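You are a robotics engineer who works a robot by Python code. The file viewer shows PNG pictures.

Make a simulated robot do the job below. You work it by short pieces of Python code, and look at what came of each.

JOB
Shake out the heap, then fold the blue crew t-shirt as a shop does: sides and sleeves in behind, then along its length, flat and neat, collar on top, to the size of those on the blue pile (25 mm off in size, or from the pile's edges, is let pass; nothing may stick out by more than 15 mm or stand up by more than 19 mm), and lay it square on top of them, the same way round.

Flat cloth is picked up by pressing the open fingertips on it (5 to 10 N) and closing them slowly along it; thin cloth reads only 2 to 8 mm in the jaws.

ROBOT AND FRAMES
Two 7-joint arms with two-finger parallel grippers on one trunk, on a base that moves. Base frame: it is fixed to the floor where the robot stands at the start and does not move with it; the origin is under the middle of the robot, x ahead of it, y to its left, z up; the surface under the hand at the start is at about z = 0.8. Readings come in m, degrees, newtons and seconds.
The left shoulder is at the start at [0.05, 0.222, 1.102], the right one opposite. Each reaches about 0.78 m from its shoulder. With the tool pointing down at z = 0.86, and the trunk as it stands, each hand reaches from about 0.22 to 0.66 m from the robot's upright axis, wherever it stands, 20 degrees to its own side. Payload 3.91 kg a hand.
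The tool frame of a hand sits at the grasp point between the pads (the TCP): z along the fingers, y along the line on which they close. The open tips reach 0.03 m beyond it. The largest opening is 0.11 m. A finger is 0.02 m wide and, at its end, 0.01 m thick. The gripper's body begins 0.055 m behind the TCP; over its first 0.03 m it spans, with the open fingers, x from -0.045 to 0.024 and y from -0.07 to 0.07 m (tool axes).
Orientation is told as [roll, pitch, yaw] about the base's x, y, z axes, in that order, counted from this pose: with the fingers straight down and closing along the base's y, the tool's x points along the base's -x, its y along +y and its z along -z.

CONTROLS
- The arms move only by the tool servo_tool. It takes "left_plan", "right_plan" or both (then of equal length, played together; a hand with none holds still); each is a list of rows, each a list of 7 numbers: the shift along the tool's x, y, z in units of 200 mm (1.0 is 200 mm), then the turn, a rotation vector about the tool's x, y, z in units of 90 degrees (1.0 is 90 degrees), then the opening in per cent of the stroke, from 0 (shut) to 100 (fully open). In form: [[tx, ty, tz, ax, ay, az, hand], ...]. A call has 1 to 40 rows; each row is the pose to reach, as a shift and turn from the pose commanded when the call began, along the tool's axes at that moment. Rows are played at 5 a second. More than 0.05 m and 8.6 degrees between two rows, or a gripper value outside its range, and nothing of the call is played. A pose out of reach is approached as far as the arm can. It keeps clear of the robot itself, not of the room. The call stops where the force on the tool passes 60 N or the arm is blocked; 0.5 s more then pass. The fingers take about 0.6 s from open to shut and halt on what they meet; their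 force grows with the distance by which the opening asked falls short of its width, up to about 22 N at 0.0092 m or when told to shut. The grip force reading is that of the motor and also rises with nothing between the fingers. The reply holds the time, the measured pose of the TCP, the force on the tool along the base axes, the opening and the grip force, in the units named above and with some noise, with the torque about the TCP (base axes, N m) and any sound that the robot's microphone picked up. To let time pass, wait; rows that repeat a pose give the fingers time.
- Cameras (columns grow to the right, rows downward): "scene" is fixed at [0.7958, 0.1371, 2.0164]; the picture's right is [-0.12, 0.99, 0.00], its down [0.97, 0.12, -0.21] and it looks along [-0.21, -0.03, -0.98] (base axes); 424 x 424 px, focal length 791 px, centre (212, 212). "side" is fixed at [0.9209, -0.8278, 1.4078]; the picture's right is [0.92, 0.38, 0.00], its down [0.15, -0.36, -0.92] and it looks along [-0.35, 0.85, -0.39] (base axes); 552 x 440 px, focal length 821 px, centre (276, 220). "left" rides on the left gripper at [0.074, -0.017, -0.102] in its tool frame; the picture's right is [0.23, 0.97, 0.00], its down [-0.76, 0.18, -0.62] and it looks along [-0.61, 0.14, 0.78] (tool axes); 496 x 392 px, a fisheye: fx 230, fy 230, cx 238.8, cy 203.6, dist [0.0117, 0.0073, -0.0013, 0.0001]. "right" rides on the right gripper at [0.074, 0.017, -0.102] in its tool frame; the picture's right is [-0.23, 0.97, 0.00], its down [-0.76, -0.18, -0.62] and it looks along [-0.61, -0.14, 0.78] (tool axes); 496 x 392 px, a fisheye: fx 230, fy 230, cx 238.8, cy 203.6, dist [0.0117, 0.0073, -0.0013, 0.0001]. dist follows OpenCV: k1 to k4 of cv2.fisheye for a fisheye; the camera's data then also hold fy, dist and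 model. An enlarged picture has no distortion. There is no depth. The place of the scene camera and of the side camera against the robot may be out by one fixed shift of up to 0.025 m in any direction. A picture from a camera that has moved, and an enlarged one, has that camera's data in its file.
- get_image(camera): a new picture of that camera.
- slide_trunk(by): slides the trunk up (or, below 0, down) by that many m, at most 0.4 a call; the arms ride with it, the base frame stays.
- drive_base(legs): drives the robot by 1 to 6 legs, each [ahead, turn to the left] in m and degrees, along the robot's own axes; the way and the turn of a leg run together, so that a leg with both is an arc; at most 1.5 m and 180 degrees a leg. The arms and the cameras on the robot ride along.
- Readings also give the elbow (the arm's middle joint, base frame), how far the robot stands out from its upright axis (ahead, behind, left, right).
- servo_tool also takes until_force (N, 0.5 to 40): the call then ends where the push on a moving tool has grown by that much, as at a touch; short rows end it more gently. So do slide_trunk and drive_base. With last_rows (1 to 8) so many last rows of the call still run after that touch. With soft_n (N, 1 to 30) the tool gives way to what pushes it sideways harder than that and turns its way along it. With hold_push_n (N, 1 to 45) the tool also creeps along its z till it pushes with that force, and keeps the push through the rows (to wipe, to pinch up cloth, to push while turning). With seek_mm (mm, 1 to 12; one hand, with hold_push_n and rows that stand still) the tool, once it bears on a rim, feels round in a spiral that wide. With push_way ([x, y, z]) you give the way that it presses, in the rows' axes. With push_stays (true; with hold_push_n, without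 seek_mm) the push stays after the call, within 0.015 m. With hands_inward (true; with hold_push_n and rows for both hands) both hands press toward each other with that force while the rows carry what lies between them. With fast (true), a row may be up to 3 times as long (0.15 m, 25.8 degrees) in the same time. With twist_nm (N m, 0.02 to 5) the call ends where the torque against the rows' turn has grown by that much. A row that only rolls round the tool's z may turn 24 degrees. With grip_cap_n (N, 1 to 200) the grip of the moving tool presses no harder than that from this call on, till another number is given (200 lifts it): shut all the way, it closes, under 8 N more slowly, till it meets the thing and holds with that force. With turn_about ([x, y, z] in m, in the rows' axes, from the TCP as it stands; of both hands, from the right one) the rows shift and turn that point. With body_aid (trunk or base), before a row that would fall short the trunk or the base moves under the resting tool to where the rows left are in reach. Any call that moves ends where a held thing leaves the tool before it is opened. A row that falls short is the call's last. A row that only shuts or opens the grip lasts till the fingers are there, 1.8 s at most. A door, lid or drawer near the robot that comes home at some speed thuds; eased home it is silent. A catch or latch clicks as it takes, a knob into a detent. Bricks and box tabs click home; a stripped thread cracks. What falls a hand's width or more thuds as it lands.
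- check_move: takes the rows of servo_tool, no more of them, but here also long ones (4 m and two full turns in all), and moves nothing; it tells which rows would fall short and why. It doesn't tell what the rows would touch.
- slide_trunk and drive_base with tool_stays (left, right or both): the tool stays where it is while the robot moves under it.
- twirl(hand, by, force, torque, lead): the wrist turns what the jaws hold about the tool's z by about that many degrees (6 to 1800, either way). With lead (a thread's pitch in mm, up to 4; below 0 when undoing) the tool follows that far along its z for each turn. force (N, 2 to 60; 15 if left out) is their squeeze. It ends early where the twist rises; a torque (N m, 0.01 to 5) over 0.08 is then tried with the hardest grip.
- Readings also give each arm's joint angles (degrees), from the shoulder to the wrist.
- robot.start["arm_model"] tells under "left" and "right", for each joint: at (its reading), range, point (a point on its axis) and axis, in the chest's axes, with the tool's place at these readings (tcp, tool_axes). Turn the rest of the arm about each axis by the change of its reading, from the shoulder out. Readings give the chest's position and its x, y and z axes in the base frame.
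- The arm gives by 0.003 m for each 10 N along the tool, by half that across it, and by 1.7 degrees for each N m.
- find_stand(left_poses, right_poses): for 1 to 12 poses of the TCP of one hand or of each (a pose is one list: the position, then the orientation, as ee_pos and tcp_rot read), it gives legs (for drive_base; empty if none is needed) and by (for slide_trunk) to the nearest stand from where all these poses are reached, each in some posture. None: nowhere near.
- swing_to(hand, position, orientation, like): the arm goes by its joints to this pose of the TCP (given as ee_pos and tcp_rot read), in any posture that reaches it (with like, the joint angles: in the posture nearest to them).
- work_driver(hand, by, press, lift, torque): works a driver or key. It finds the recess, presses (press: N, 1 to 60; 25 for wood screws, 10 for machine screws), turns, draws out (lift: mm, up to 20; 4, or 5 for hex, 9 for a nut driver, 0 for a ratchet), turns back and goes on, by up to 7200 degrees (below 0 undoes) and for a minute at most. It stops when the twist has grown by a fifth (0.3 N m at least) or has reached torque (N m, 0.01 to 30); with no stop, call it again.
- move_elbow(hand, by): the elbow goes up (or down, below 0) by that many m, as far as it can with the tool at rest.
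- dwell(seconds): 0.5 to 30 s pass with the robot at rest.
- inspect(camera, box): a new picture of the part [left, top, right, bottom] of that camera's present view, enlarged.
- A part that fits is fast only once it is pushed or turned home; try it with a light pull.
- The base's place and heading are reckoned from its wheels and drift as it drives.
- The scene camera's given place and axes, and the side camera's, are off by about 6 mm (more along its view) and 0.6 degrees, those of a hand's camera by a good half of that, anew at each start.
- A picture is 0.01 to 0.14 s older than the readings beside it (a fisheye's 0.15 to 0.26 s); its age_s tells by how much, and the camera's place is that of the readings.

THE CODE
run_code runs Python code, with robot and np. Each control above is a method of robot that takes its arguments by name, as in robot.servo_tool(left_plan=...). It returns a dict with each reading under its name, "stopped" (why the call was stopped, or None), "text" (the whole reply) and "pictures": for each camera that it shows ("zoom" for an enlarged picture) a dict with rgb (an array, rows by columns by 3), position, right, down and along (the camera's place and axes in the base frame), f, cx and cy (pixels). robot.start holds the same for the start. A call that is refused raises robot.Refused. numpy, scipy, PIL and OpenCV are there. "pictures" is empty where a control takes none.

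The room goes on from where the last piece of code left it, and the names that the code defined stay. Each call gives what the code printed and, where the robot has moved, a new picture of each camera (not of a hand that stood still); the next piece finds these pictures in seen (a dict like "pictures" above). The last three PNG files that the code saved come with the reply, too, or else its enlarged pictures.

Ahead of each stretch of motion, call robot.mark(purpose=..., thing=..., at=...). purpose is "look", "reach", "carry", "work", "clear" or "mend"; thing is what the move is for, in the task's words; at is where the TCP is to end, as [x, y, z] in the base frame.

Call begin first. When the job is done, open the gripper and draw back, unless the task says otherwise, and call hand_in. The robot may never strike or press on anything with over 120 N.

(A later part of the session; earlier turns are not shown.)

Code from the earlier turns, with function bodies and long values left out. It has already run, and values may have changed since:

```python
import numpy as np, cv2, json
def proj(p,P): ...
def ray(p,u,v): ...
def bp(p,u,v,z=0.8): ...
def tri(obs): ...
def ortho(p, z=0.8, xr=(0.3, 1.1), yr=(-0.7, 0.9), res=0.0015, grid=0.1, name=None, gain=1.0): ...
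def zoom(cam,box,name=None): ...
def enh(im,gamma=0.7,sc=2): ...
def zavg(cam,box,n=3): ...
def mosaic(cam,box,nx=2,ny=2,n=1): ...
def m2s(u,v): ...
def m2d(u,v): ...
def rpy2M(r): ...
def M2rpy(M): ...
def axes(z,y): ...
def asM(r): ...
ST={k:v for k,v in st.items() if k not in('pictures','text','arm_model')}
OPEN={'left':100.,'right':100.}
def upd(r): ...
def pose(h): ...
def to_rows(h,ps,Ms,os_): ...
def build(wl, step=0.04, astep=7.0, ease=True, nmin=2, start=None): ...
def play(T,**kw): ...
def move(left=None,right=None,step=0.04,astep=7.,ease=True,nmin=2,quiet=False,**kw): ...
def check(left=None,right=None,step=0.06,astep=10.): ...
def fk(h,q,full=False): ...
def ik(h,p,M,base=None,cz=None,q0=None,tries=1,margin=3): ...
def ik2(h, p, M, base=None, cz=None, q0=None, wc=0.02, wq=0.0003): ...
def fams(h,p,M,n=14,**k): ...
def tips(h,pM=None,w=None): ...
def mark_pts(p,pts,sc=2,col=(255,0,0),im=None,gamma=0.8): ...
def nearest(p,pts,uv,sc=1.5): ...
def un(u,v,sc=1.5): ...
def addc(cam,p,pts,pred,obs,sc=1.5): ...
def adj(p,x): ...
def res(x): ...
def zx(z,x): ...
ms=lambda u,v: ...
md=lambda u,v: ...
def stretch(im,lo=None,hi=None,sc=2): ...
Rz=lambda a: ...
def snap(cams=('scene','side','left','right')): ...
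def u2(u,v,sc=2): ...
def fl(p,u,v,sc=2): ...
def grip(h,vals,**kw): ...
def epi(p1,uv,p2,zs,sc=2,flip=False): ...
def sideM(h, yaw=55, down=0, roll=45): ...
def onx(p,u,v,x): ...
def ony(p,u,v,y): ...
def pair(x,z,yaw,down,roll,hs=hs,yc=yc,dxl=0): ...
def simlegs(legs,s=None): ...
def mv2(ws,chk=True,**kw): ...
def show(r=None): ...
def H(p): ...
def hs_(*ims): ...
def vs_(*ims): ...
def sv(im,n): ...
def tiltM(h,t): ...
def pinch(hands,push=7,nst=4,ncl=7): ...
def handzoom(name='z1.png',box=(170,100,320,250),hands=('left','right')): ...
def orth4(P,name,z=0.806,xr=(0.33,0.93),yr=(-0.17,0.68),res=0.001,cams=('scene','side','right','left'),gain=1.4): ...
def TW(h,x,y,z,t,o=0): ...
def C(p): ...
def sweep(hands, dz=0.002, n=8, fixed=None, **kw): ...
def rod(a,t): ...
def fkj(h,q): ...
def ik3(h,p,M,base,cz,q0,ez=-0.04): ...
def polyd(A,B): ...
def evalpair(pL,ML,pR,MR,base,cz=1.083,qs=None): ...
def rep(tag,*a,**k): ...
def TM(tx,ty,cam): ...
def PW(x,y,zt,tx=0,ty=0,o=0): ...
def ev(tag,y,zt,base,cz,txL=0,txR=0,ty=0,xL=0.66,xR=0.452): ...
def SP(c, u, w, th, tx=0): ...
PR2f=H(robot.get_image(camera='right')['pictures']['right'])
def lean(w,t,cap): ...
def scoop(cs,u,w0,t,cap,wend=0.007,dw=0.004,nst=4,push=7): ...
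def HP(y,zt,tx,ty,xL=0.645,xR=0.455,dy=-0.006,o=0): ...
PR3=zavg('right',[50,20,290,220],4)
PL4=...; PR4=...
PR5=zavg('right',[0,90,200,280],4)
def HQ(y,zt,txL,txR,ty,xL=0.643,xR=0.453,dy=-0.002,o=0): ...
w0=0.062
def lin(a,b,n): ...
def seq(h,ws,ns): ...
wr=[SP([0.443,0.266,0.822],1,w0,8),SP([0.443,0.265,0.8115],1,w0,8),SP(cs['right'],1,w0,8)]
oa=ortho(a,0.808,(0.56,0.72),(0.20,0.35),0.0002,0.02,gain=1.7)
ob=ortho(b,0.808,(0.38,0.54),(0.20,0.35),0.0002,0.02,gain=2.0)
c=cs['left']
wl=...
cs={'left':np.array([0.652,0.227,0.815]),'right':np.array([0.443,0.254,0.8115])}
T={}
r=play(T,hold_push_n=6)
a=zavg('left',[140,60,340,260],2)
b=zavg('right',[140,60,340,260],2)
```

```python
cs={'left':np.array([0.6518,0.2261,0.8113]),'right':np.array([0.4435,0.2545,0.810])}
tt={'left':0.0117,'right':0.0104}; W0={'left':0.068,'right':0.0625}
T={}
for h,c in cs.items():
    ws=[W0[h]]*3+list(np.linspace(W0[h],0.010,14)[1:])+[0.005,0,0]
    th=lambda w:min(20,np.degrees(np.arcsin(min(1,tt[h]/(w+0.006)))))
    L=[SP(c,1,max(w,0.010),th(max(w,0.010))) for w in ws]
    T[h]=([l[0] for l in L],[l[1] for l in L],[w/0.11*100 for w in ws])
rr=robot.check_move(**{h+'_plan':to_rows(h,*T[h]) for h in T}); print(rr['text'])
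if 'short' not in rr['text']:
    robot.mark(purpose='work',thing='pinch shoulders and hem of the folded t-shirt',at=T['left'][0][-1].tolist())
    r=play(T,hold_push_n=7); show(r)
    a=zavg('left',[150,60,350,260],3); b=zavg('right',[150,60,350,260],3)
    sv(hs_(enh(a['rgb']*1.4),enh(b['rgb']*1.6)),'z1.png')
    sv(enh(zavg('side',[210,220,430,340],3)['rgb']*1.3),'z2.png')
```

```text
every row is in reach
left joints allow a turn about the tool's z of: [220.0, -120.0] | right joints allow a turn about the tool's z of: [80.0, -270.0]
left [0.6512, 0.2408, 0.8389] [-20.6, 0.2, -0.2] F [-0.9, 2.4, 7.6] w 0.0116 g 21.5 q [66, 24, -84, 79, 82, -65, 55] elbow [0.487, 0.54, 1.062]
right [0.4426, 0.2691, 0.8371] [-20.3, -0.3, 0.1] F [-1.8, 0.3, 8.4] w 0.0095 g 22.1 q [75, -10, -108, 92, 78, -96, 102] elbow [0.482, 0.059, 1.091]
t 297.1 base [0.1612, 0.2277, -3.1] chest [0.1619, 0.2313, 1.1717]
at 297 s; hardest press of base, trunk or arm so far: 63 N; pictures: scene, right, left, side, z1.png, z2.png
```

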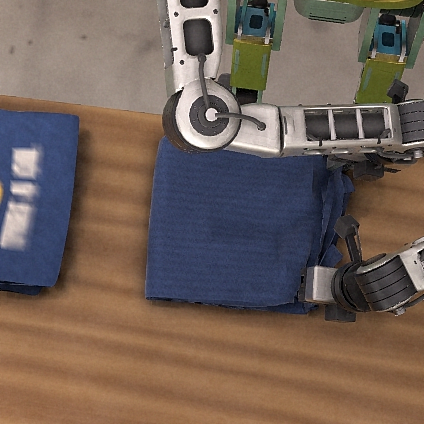

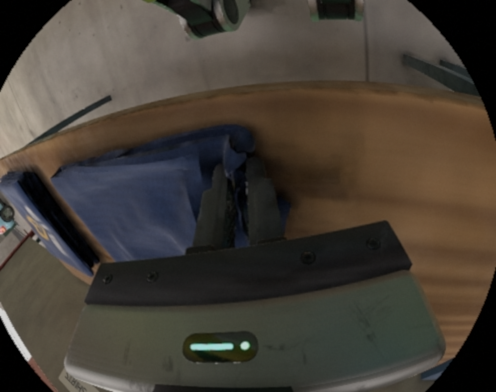

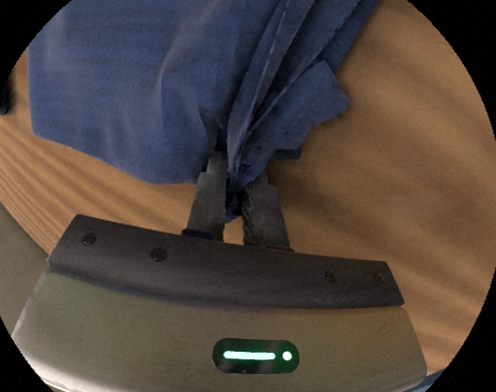

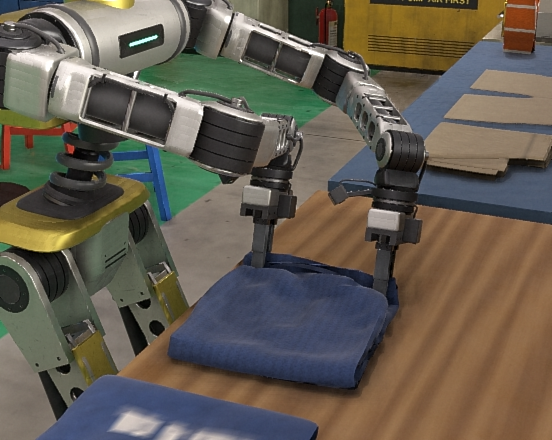

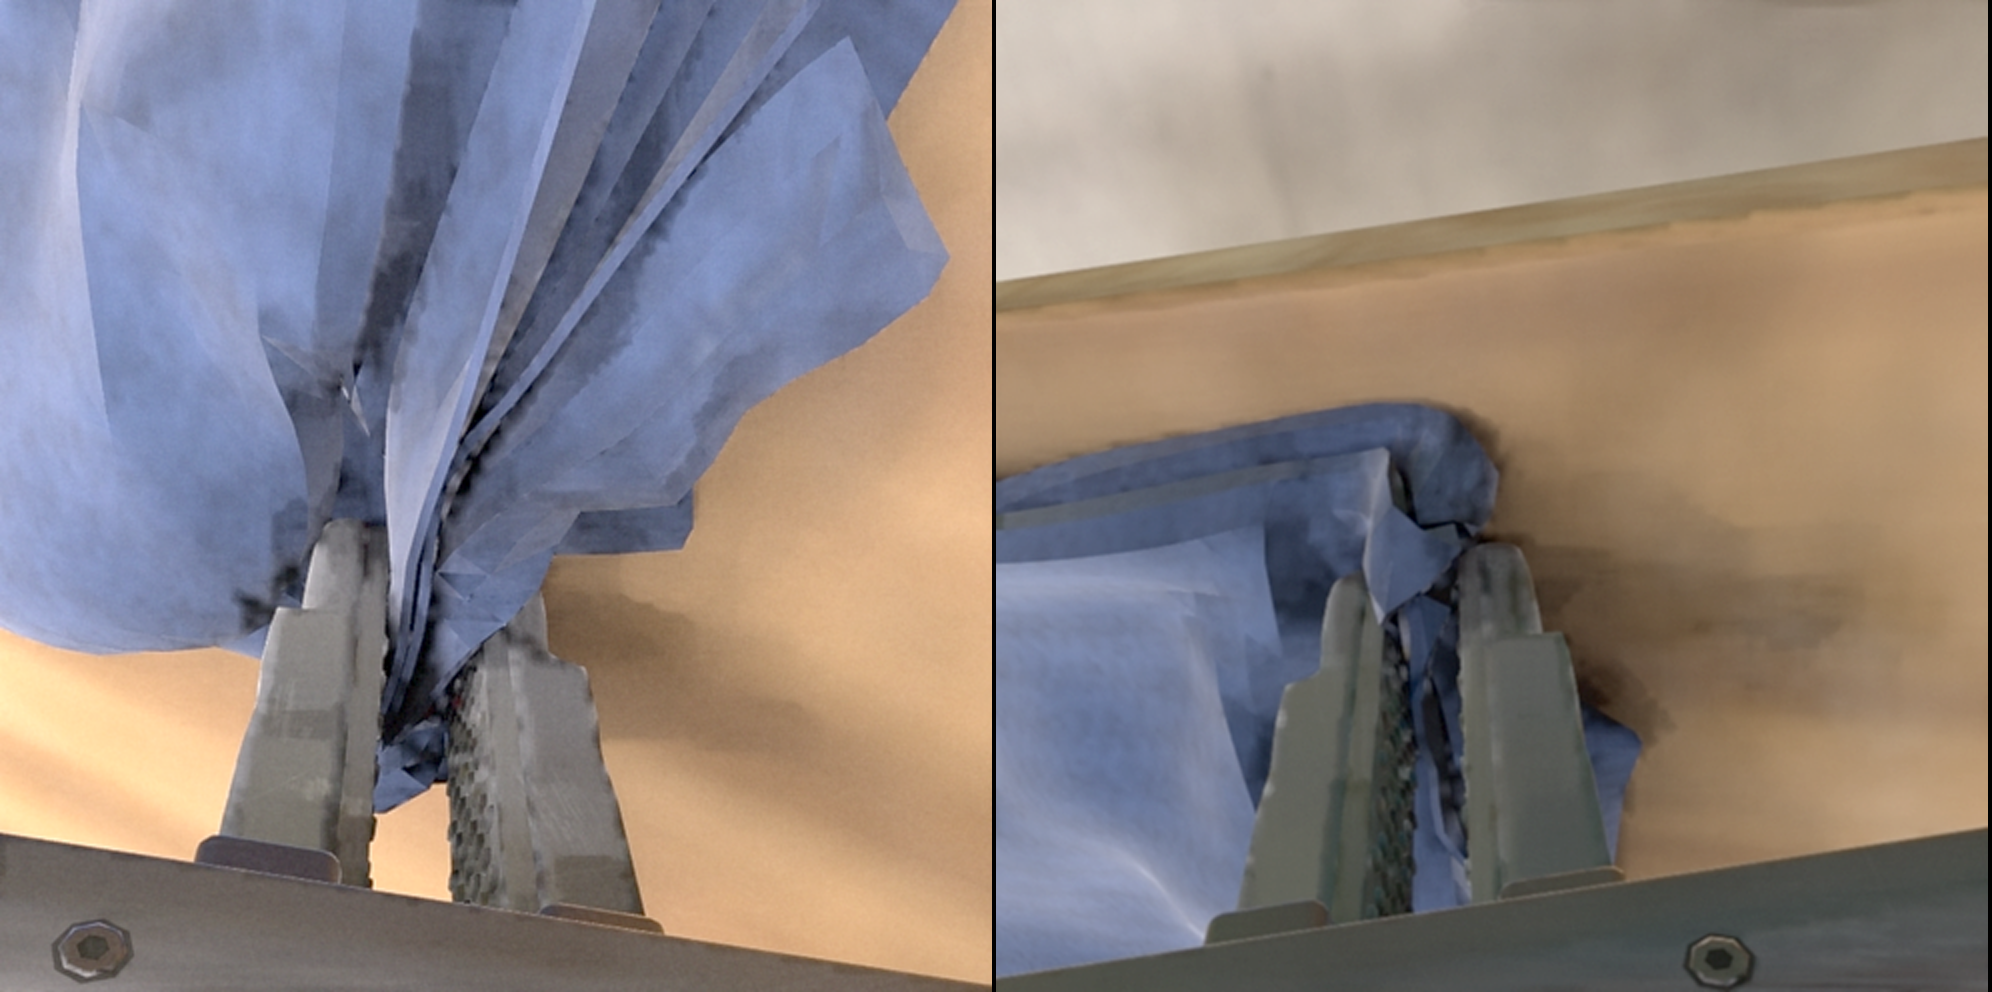

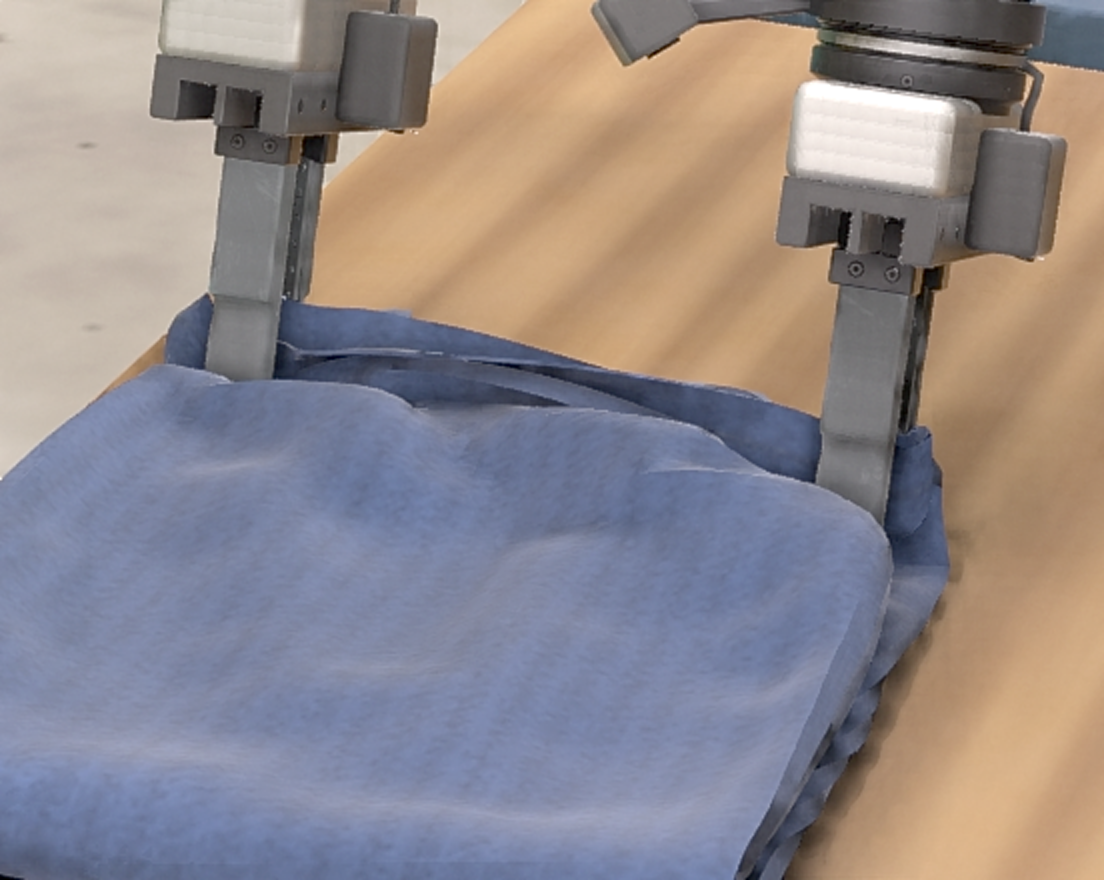

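```python
wl=[PW(0.652,0.240,0.835,0,-19),PW(0.653,0.246,0.885,2,-16)]; wr=[PW(0.443,0.258,0.835,0,-19),PW(0.443,0.250,0.885,0,-16)]
robot.mark(purpose='carry',thing='folded t-shirt',at=wl[-1][0].tolist())
r=move(left=wl,right=wr,step=0.018)
P=snap()
a=zavg('left',[120,30,360,270],3); b=zavg('right',[120,40,360,280],3)
sv(hs_(enh(a['rgb']*1.4),enh(b['rgb']*1.6)),'z1.png')
sv(enh(zavg('side',[150,170,430,400],3)['rgb']*1.3),'z2.png')
```

```text
left joints allow a turn about the tool's z of: [230.0, -110.0] | right joints allow a turn about the tool's z of: [70.0, -270.0]
left [0.6525, 0.2543, 0.9107] [-15.7, -1.6, 0.8] F [-1.2, -1.6, -1.5] w 0.0102 g 19.0 q [74, 27, -82, 87, 82, -75, 62] elbow [0.496, 0.552, 1.099]
right [0.4442, 0.2581, 0.9115] [-16.0, 0.3, 0.1] F [-0.9, 0.6, -0.6] w 0.0082 g 19.3 q [81, -3, -98, 102, 84, -100, 104] elbow [0.494, 0.028, 1.125]
t 298.8 base [0.1612, 0.2277, -3.1] chest [0.1628, 0.2312, 1.1716]
at 299 s; hardest press of base, trunk or arm so far: 63 N; pictures: scene, right, left, side, z1.png, z2.png
```

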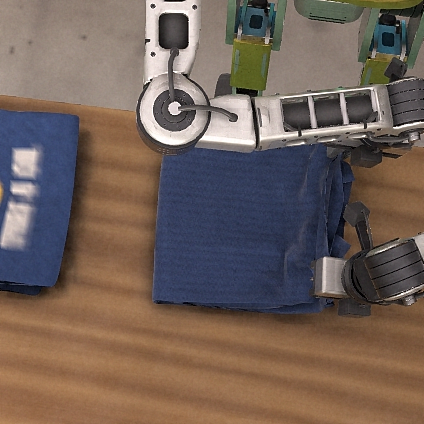

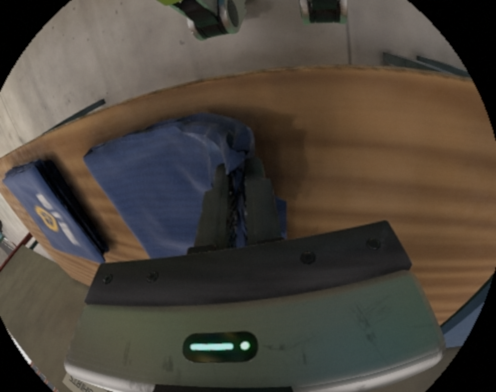

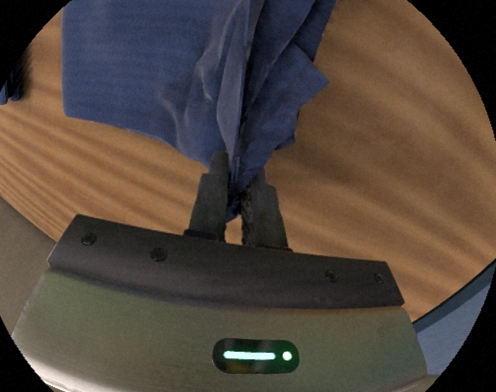

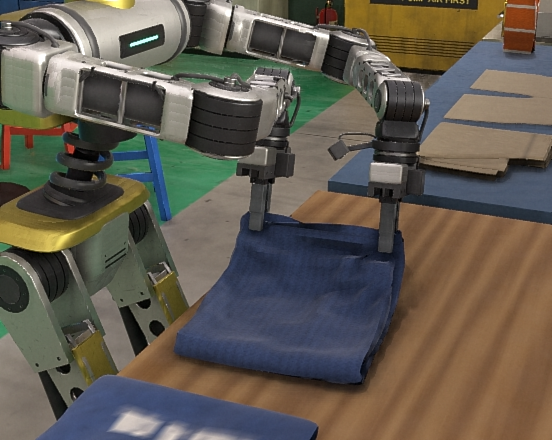

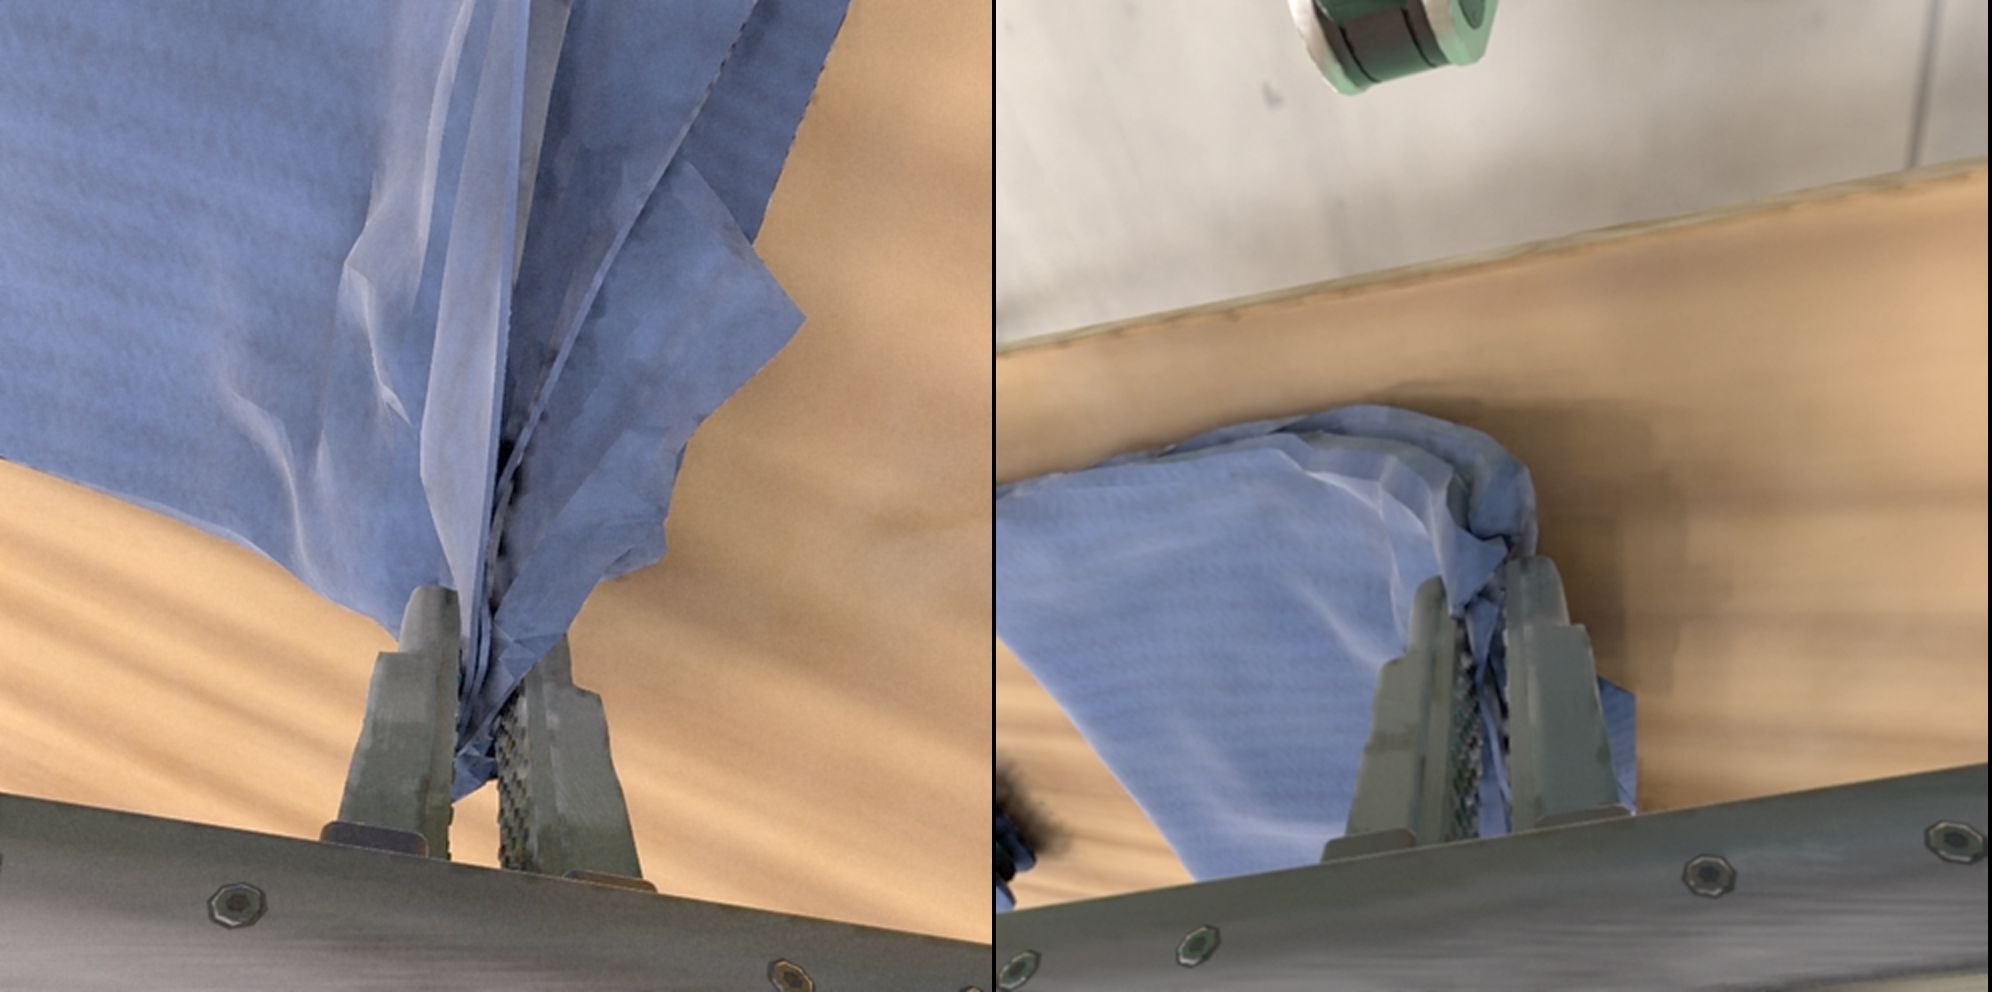

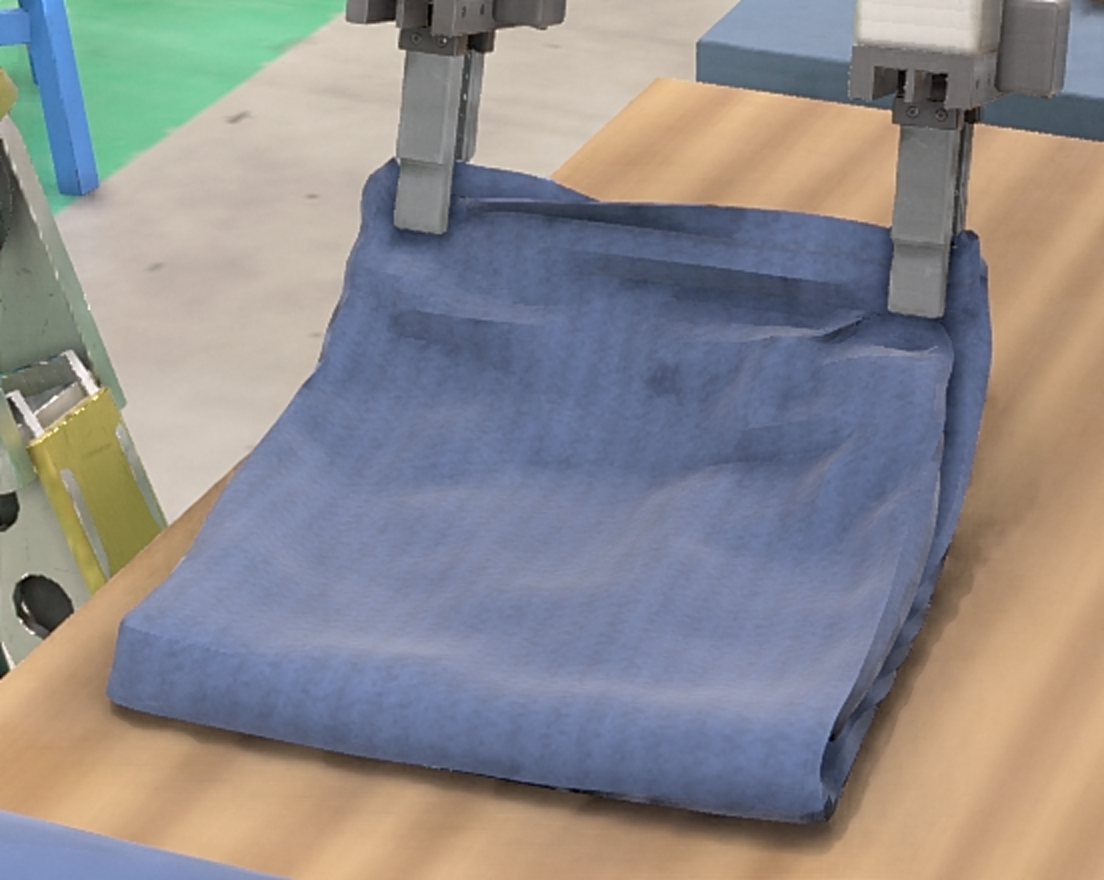

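```python
def HF(p,dr=(0.002,0.003,0),dth=1.1,b=(0.1664,0.2303,0)):
    q=dict(p); Rm=Rz(dth); b=np.array(b)
    q['position']=b+Rm@(np.array(p['position'])-b)+np.array(dr)
    for k in('right','down','along'): q[k]=Rm@np.array(p[k])
    return q
A3,A4,A5,AL=HF(PR3),HF(PR4),HF(PR5),HF(PL4,(0.004,0.006,0))
xr,yr=(0.38,0.74),(-0.53,-0.09)
zs=C(zavg('scene',[0,90,212,302],4))
O=[np.array(ortho(p,0.85,xr,yr,0.0007,0.05,gain=1.6)) for p in(A3,A4,A5,AL,PR2f,zs)]
sv(vs_(hs_(*O[:3]),hs_(*O[3:])),'z1.png')
zz=C(zavg('side',[40,350,340,440],4)); sv(enh(zz['rgb']*1.3),'z2.png')
```

```text
at 299 s; hardest press of base, trunk or arm so far: 63 N; pictures: z1.png, z2.png
```

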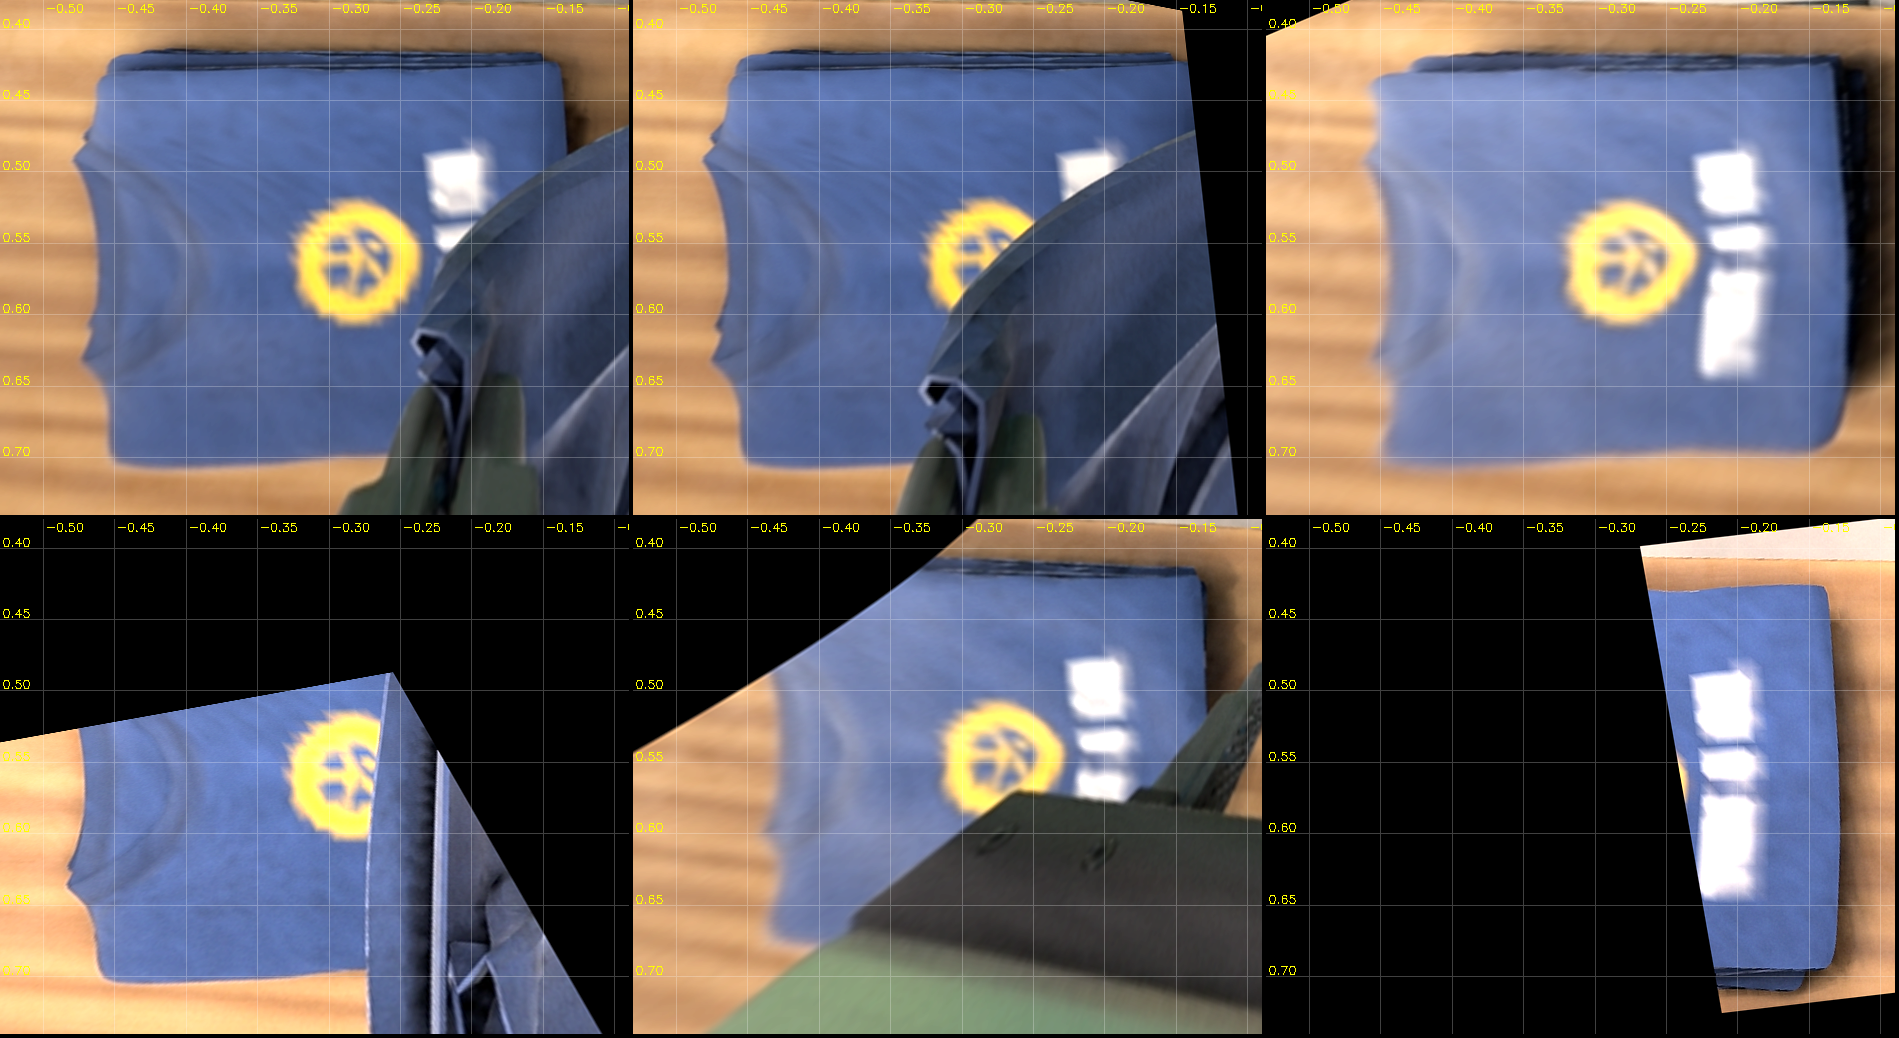

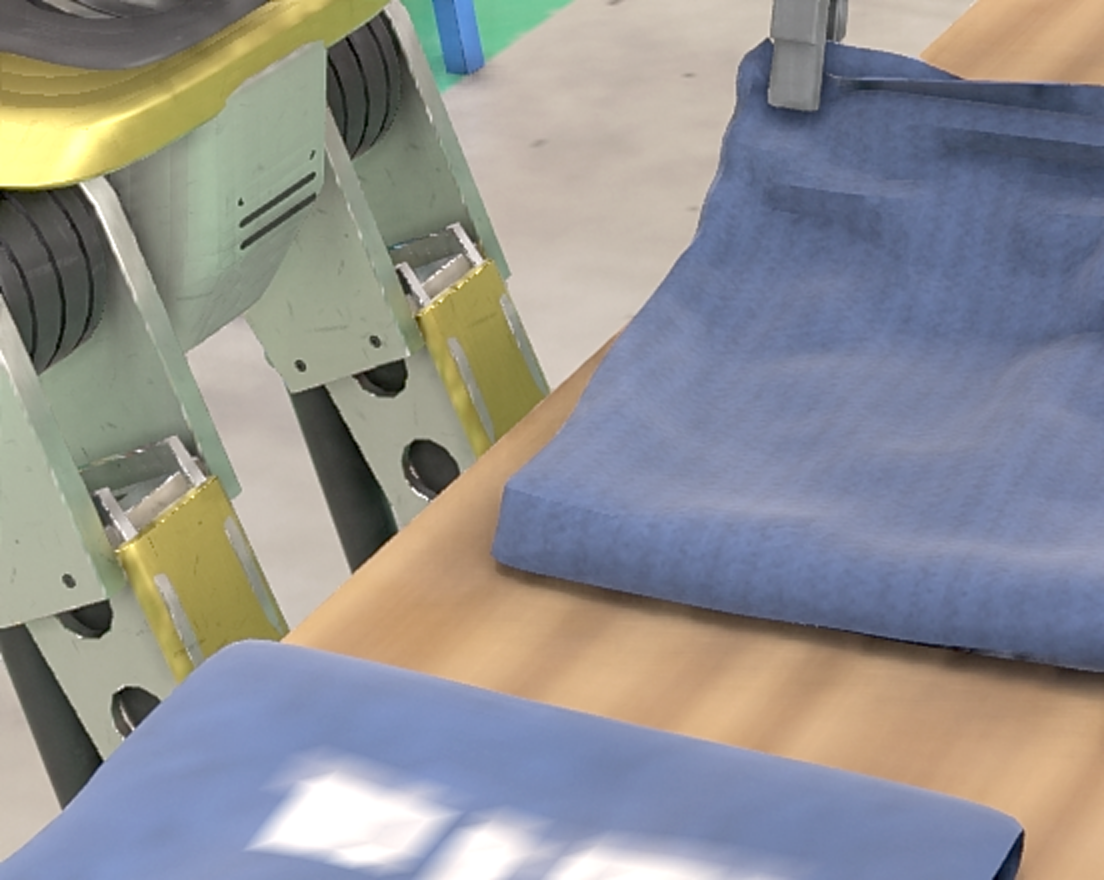

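```python
b=(0.1612,0.2277); cz=1.235
for ty,y in((15,0.143),(8,0.115)):
  for tL,tR in((18,10),(25,15)):
    for h in(-3,-30,-58): ev(f'ty{ty} t{tL},{tR}',y,1.112,(*b,h),cz,txL=tL,txR=tR,ty=ty,xL=0.662,xR=0.453)
b=(0.165,-0.03)
for cz in(1.235,1.18):
  ev('lay1',-0.21,1.05,(*b,-58),cz,txL=12,txR=8,ty=12,xL=0.667,xR=0.458)
  ev('lay2',-0.32,0.94,(*b,-58),cz,txL=4,txR=2,ty=8,xL=0.667,xR=0.458)
  ev('lay3',-0.42,0.875,(*b,-58),cz,ty=0,xL=0.667,xR=0.458)
  ev('stroke',-0.49,0.865,(*b,-58),cz,ty=-12,xL=0.677,xR=0.448)
print(ST['trunk travel left (down, up)'])
```

```text
ty15 t18,10 h-3 cz1.235            L err 0.000 m   2 ez 1.24 [  91  -12  -73   62   60 -113   66] | R err 0.000 m   6 ez 1.20 [  78   36  -56  138   92 -101   97] | d 0.16
ty15 t18,10 h-30 cz1.235           L err 0.000 m   2 ez 1.28 [  99   30  -86   96   81 -113   90] | R err 0.000 m  16 ez 1.20 [ 81   9 -64 116  86 -99  76] | d 0.18
ty15 t18,10 h-58 cz1.235           L err 0.000 m   2 ez 1.29 [ 123   72 -110  122   91 -113  102] | R err 0.000 m   4 ez 1.20 [ 80 -19 -67  95  83 -99  53] | d 0.18
ty15 t25,15 h-3 cz1.235            L err 0.000 m   2 ez 1.23 [  89  -10  -74   70   54 -113   68] | R err 0.000 m   3 ez 1.20 [  78   36  -56  141   88 -102  100] | d 0.15
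ty15 t25,15 h-30 cz1.235           L err 0.000 m   2 ez 1.28 [  99   30  -88  101   76 -113   93] | R err 0.000 m  18 ez 1.20 [ 81  10 -65 121  82 -97  78] | d 0.17
ty15 t25,15 h-58 cz1.235           L err 0.000 m   2 ez 1.29 [ 125   71 -114  127   86 -113  105] | R err 0.000 m   7 ez 1.20 [ 80 -16 -68 100  81 -95  56] | d 0.17
ty8 t18,10 h-3 cz1.235             L err 0.000 m   2 ez 1.22 [  85  -15  -63   61   49 -113   64] | R err 0.000 m   6 ez 1.20 [  78   36  -54  138   94 -109   96] | d 0.16
ty8 t18,10 h-30 cz1.235            L err 0.000 m   2 ez 1.25 [  92   28  -77   95   75 -113   91] | R err 0.000 m   8 ez 1.20 [  81    8  -63  116   85 -107   74] | d 0.18
ty8 t18,10 h-58 cz1.235            L err 0.000 m   2 ez 1.26 [ 105   72  -89  122   86 -113  103] | R err 0.000 m   4 ez 1.20 [  80  -19  -66   95   79 -105   51] | d 0.18
ty8 t25,15 h-3 cz1.235             L err 0.000 m   2 ez 1.20 [  82  -13  -64   69   43 -113   67] | R err 0.000 m   2 ez 1.20 [  78   36  -54  142   90 -110   98] | d 0.15
ty8 t25,15 h-30 cz1.235            L err 0.000 m   2 ez 1.25 [  92   28  -79  100   70 -113   93] | R err 0.000 m  10 ez 1.20 [  81   10  -64  121   81 -105   76] | d 0.16
ty8 t25,15 h-58 cz1.235            L err 0.000 m   2 ez 1.27 [ 109   71  -95  127   82 -113  107] | R err 0.000 m   7 ez 1.20 [  80  -16  -67  100   77 -101   53] | d 0.16
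lay1 h-58 cz1.235                  L err 0.000 m   2 ez 1.22 [  83   58  -76  105   79 -113  101] | R err 0.000 m  18 ez 1.20 [ 81  -5 -77  93  86 -91  40] | d 0.19
lay2 h-58 cz1.235                  L err 0.000 m  24 ez 1.19 [ 80  40 -89  76  81 -91  94] | R err 0.000 m  23 ez 1.19 [ 83   0 -95  78  91 -79  19] | d 0.20
lay3 h-58 cz1.235                  L err 0.000 m  33 ez 1.19 [  84   18 -114   40  107  -69   78] | R err 0.000 m  20 ez 1.19 [  84   -3 -110   59   95  -69    4] | d 0.20
stroke h-58 cz1.235                L err 0.010 m  17 ez 1.17 [  78    8 -111   19  113  -60   66] | R err 0.000 m  21 ez 1.19 [  84   -2 -115   56   86  -67    5] | d 0.21
lay1 h-58 cz1.18                   L err 0.000 m   2 ez 1.21 [ 101   57  -89  104   89 -113  101] | R err 0.000 m  13 ez 1.14 [  81   -9  -65   91   85 -102   40] | d 0.19
lay2 h-58 cz1.18                   L err 0.000 m  13 ez 1.14 [  79   40  -77   78   77 -102   94] | R err 0.000 m  24 ez 1.14 [ 82   1 -84  79  88 -90  21] | d 0.20
lay3 h-58 cz1.18                   L err 0.000 m  34 ez 1.14 [ 82  23 -92  47  88 -81  82] | R err 0.000 m  24 ez 1.14 [ 83   1 -96  64  86 -81   6] | d 0.21
stroke h-58 cz1.18                 L err 0.000 m  22 ez 1.14 [  82   11 -101   24  103  -67   70] | R err 0.000 m  25 ez 1.14 [ 83   2 -99  62  76 -79   5] | d 0.21
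[-0.413, 0.069]
at 299 s; hardest press of base, trunk or arm so far: 63 N; pictures: none, as the robot has not moved
```

```python
b=(0.1612,0.2277)
hl=PW(0.660,0.166,1.115,22,0); hr=PW(0.449,0.168,1.115,12,24)
for h in(-3,-30,-60): rep('hang h%d'%h,hl[0],hl[1],hr[0],hr[1],(*b,h),cz=1.232)
robot.mark(purpose='carry',thing='folded t-shirt',at=hl[0].tolist())
r=upd(robot.slide_trunk(by=0.06)); show(r)
wl=[PW(0.656,0.205,1.03,12,-8),hl]; wr=[PW(0.446,0.207,1.03,6,5),hr]
rr=check(left=wl,right=wr)
if 'short' not in rr['text']:
    r=move(left=wl,right=wr,step=0.025)
    P=snap()
    sv(enh(zavg('side',[150,80,450,380],3)['rgb']*1.3),'z2.png')
```

```text
hang h-3                           L err 0.000 m   3 ez 1.19 [  80    1  -61   84   53 -112   71] | R err 0.000 m   3 ez 1.19 [ 78  38 -56 141  90 -92  98] | d 0.18
hang h-30                          L err 0.000 m   2 ez 1.22 [  85   41  -66  113   71 -113   93] | R err 0.000 m  25 ez 1.19 [ 81  11 -65 119  88 -89  78] | d 0.18
hang h-60                          L err 0.000 m   4 ez 1.24 [ 100   92  -78  137   84 -111  100] | R err 0.000 m   5 ez 1.19 [ 80 -18 -68  96  89 -90  54] | d 0.17
left [0.652, 0.2539, 0.9694] [-15.6, -2.1, 0.8] F [-1.7, -0.1, 0.1] w 0.0102 g 18.8 q [75, 27, -83, 88, 82, -74, 63] elbow [0.496, 0.553, 1.161]
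right [0.4447, 0.2578, 0.9707] [-16.0, 0.3, 0.1] F [-1.7, -0.2, -1.1] w 0.0082 g 19.3 q [82, -3, -99, 102, 85, -99, 104] elbow [0.495, 0.028, 1.188]
t 300.8 base [0.1612, 0.2277, -3.1] chest [0.1629, 0.2312, 1.2305]
5 rows: every row is in reach
left joints allow a turn about the tool's z of: [250.0, -100.0] | right joints allow a turn about the tool's z of: [70.0, -270.0]
left [0.6487, 0.1652, 1.1438] [0.0, -21.8, 0.0] F [-1.3, 0.0, -0.8] w 0.0102 g 18.8 q [98, 6, -83, 84, 75, -95, 80] elbow [0.52, 0.445, 1.275]
right [0.4423, 0.1553, 1.1425] [24.4, -10.3, -4.5] F [-0.4, -0.9, -0.4] w 0.0075 g 18.7 q [87, 43, -65, 141, 93, -83, 98] elbow [0.419, -0.196, 1.23]
t 303.2 base [0.1612, 0.2277, -3.1] chest [0.1627, 0.231, 1.2327]
at 304 s; hardest press of base, trunk or arm so far: 63 N; pictures: scene, right, left, side, z2.png
```

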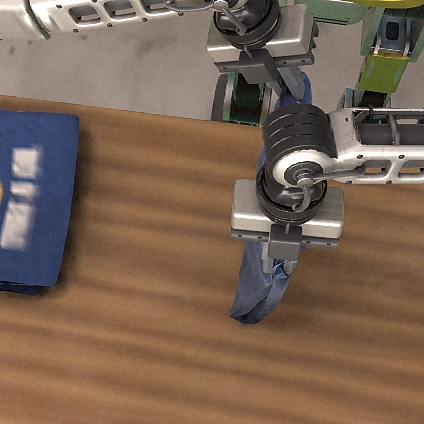

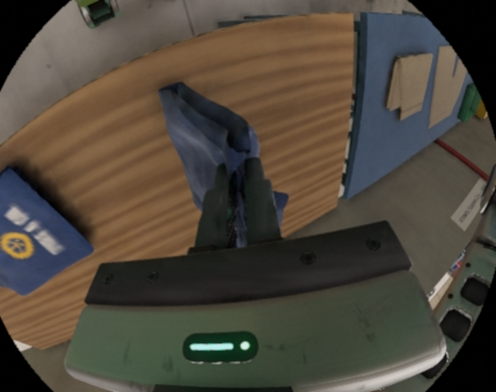

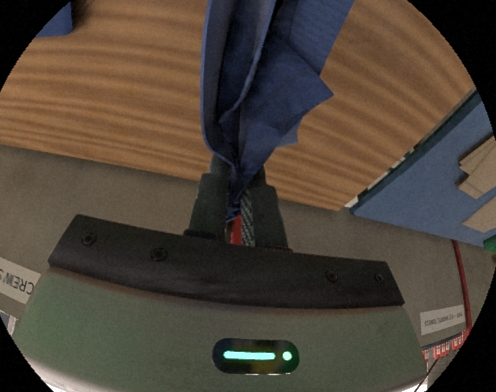

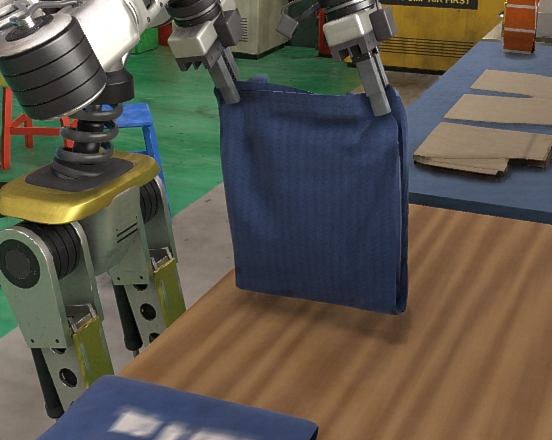

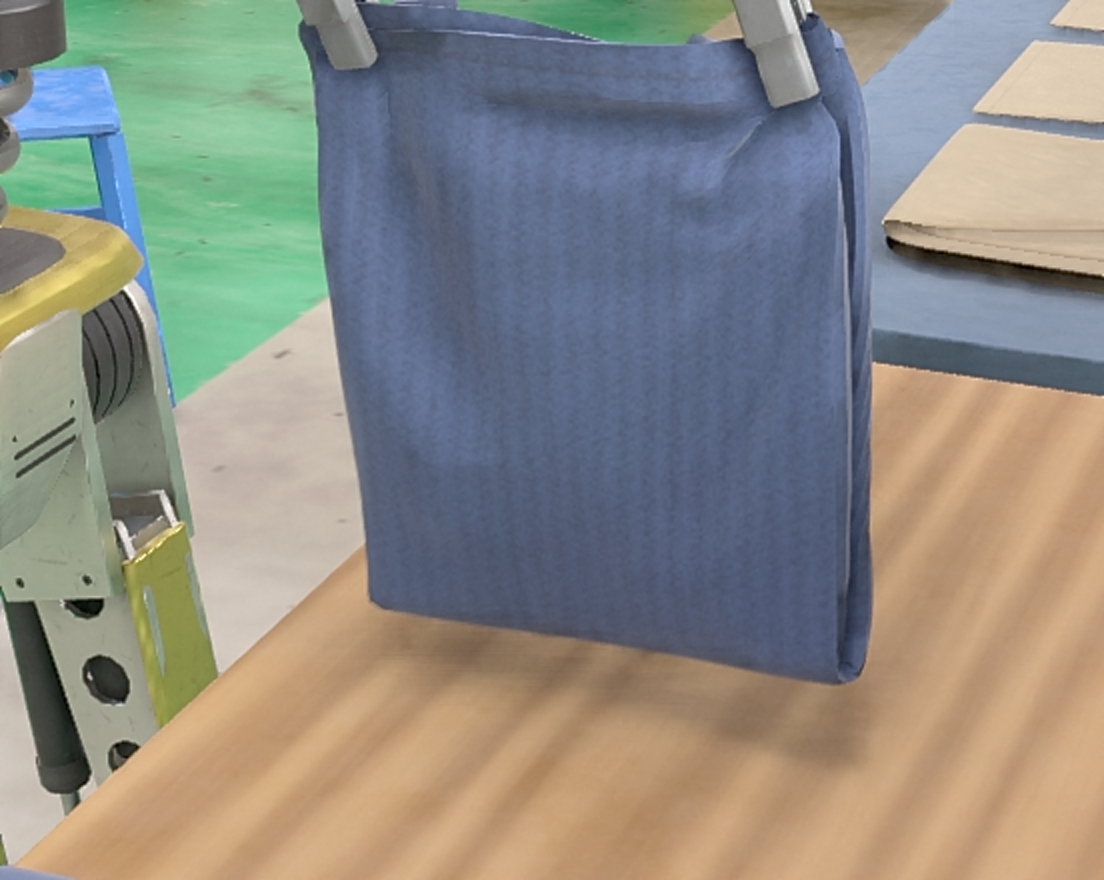

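```python
zs=C(zavg('side',[150,80,450,380],2)); k=zs['rgb'].shape[1]/1104
for nm,(u,v) in dict(near=(378,607),far=(845,684)).items(): print(nm,np.round(ony(zs,u*k,v*k,0.178),3))
robot.mark(purpose='carry',thing='folded t-shirt',at=[0.655,-0.12,1.144])
r=upd(robot.drive_base(legs=[[-0.165,0]])); show(r)
if not r['stopped']:
    r=upd(robot.drive_base(legs=[[0,-56.5]],tool_stays='both')); show(r)
```

```text
near [0.455 0.178 0.819]
far [0.702 0.178 0.827]
left [0.4845, 0.1747, 1.1439] [-0.1, -21.8, 0.1] F [-0.4, -2.4, -0.2] w 0.0102 g 18.8 q [98, 6, -83, 84, 75, -95, 80] elbow [0.355, 0.454, 1.275]
right [0.2777, 0.1639, 1.1419] [24.8, -10.1, -4.5] F [0.2, -1.7, 0.3] w 0.0075 g 18.0 q [87, 44, -65, 141, 93, -83, 98] elbow [0.254, -0.189, 1.228]
t 306.7 base [-0.0008, 0.2374, -3.0] chest [-0.0021, 0.2391, 1.2327]
left [0.4848, 0.1756, 1.1436] [-0.3, -21.5, 0.1] F [-1.2, -0.7, -0.5] w 0.0102 g 18.9 q [96, 90, -74, 136, 84, -110, 101] elbow [0.48, 0.446, 1.24]
right [0.2786, 0.1641, 1.1414] [24.7, -10.1, -4.6] F [-0.9, 0.0, 0.5] w 0.0075 g 17.8 q [88, -14, -74, 97, 96, -81, 54] elbow [0.055, -0.116, 1.228]
t 315.3 base [-0.003, 0.2378, -59.7] chest [-0.0016, 0.2392, 1.2328]
at 315 s; hardest press of base, trunk or arm so far: 63 N; pictures: scene, right, left, side, 661_zoom.png, 662_zoom.png
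```

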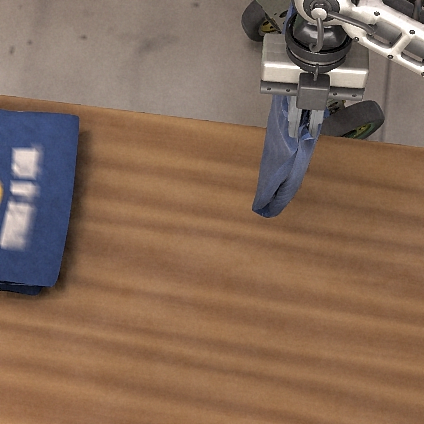

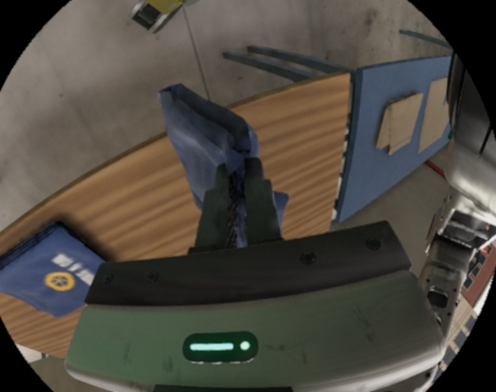

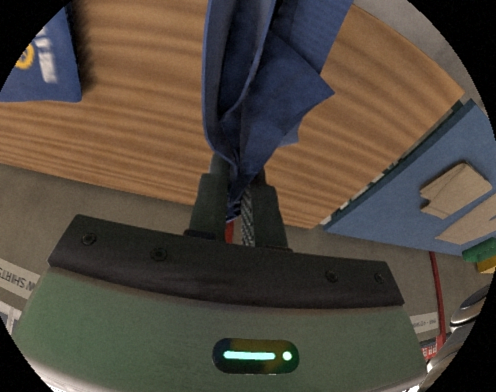

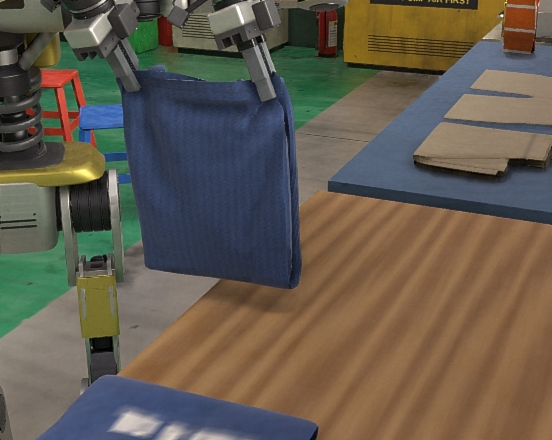

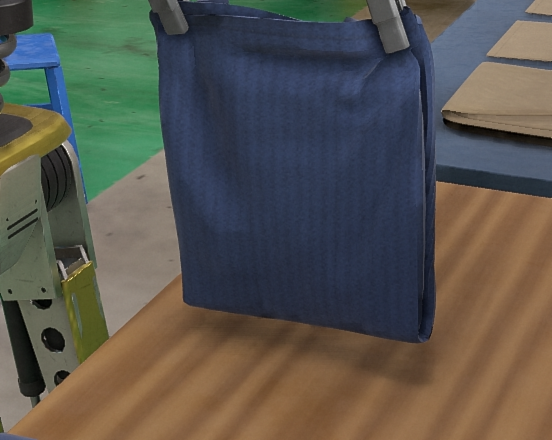

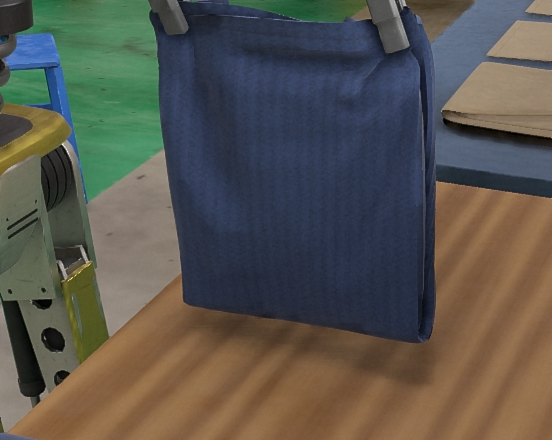

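```python
Ph=P
im1=enh(Ph['side']['rgb'][140:440,0:260]*1.2,0.8,3); im2=enh(Ph['scene']['rgb'][0:170,200:424]*1.2,0.8,4)
sv(hs_(im1,im2),'z1.png')
# legs lie in planes parallel to the heading: cut the side camera's rays with them
b=np.array([0.1612+0.003,0.2277+0.011]); 
for nm,(u,v),dy in[('L thigh front',(172,215),0.13),('L knee',(178,262),0.13),('L shin',(188,305),0.13),('R thigh front',(92,260),-0.13),('R knee',(102,318),-0.13),('R shin',(115,365),-0.13)]:
    q=ony(Ph['side'],u,v,b[1]+dy); print(nm,np.round(q,3),'ahead',round(q[0]-b[0],3))
print(ST['stands out'])
```

```text
L thigh front [0.231 0.369 0.829] ahead 0.067
L knee [0.239 0.369 0.736] ahead 0.075
L shin [0.256 0.369 0.649] ahead 0.091
R thigh front [0.238 0.109 0.856] ahead 0.074
R knee [0.246 0.109 0.757] ahead 0.082
R shin [0.263 0.109 0.674] ahead 0.099
[0.4, 0.29, 0.58, 0.29]
at 315 s; hardest press of base, trunk or arm so far: 63 N; pictures: z1.png
```

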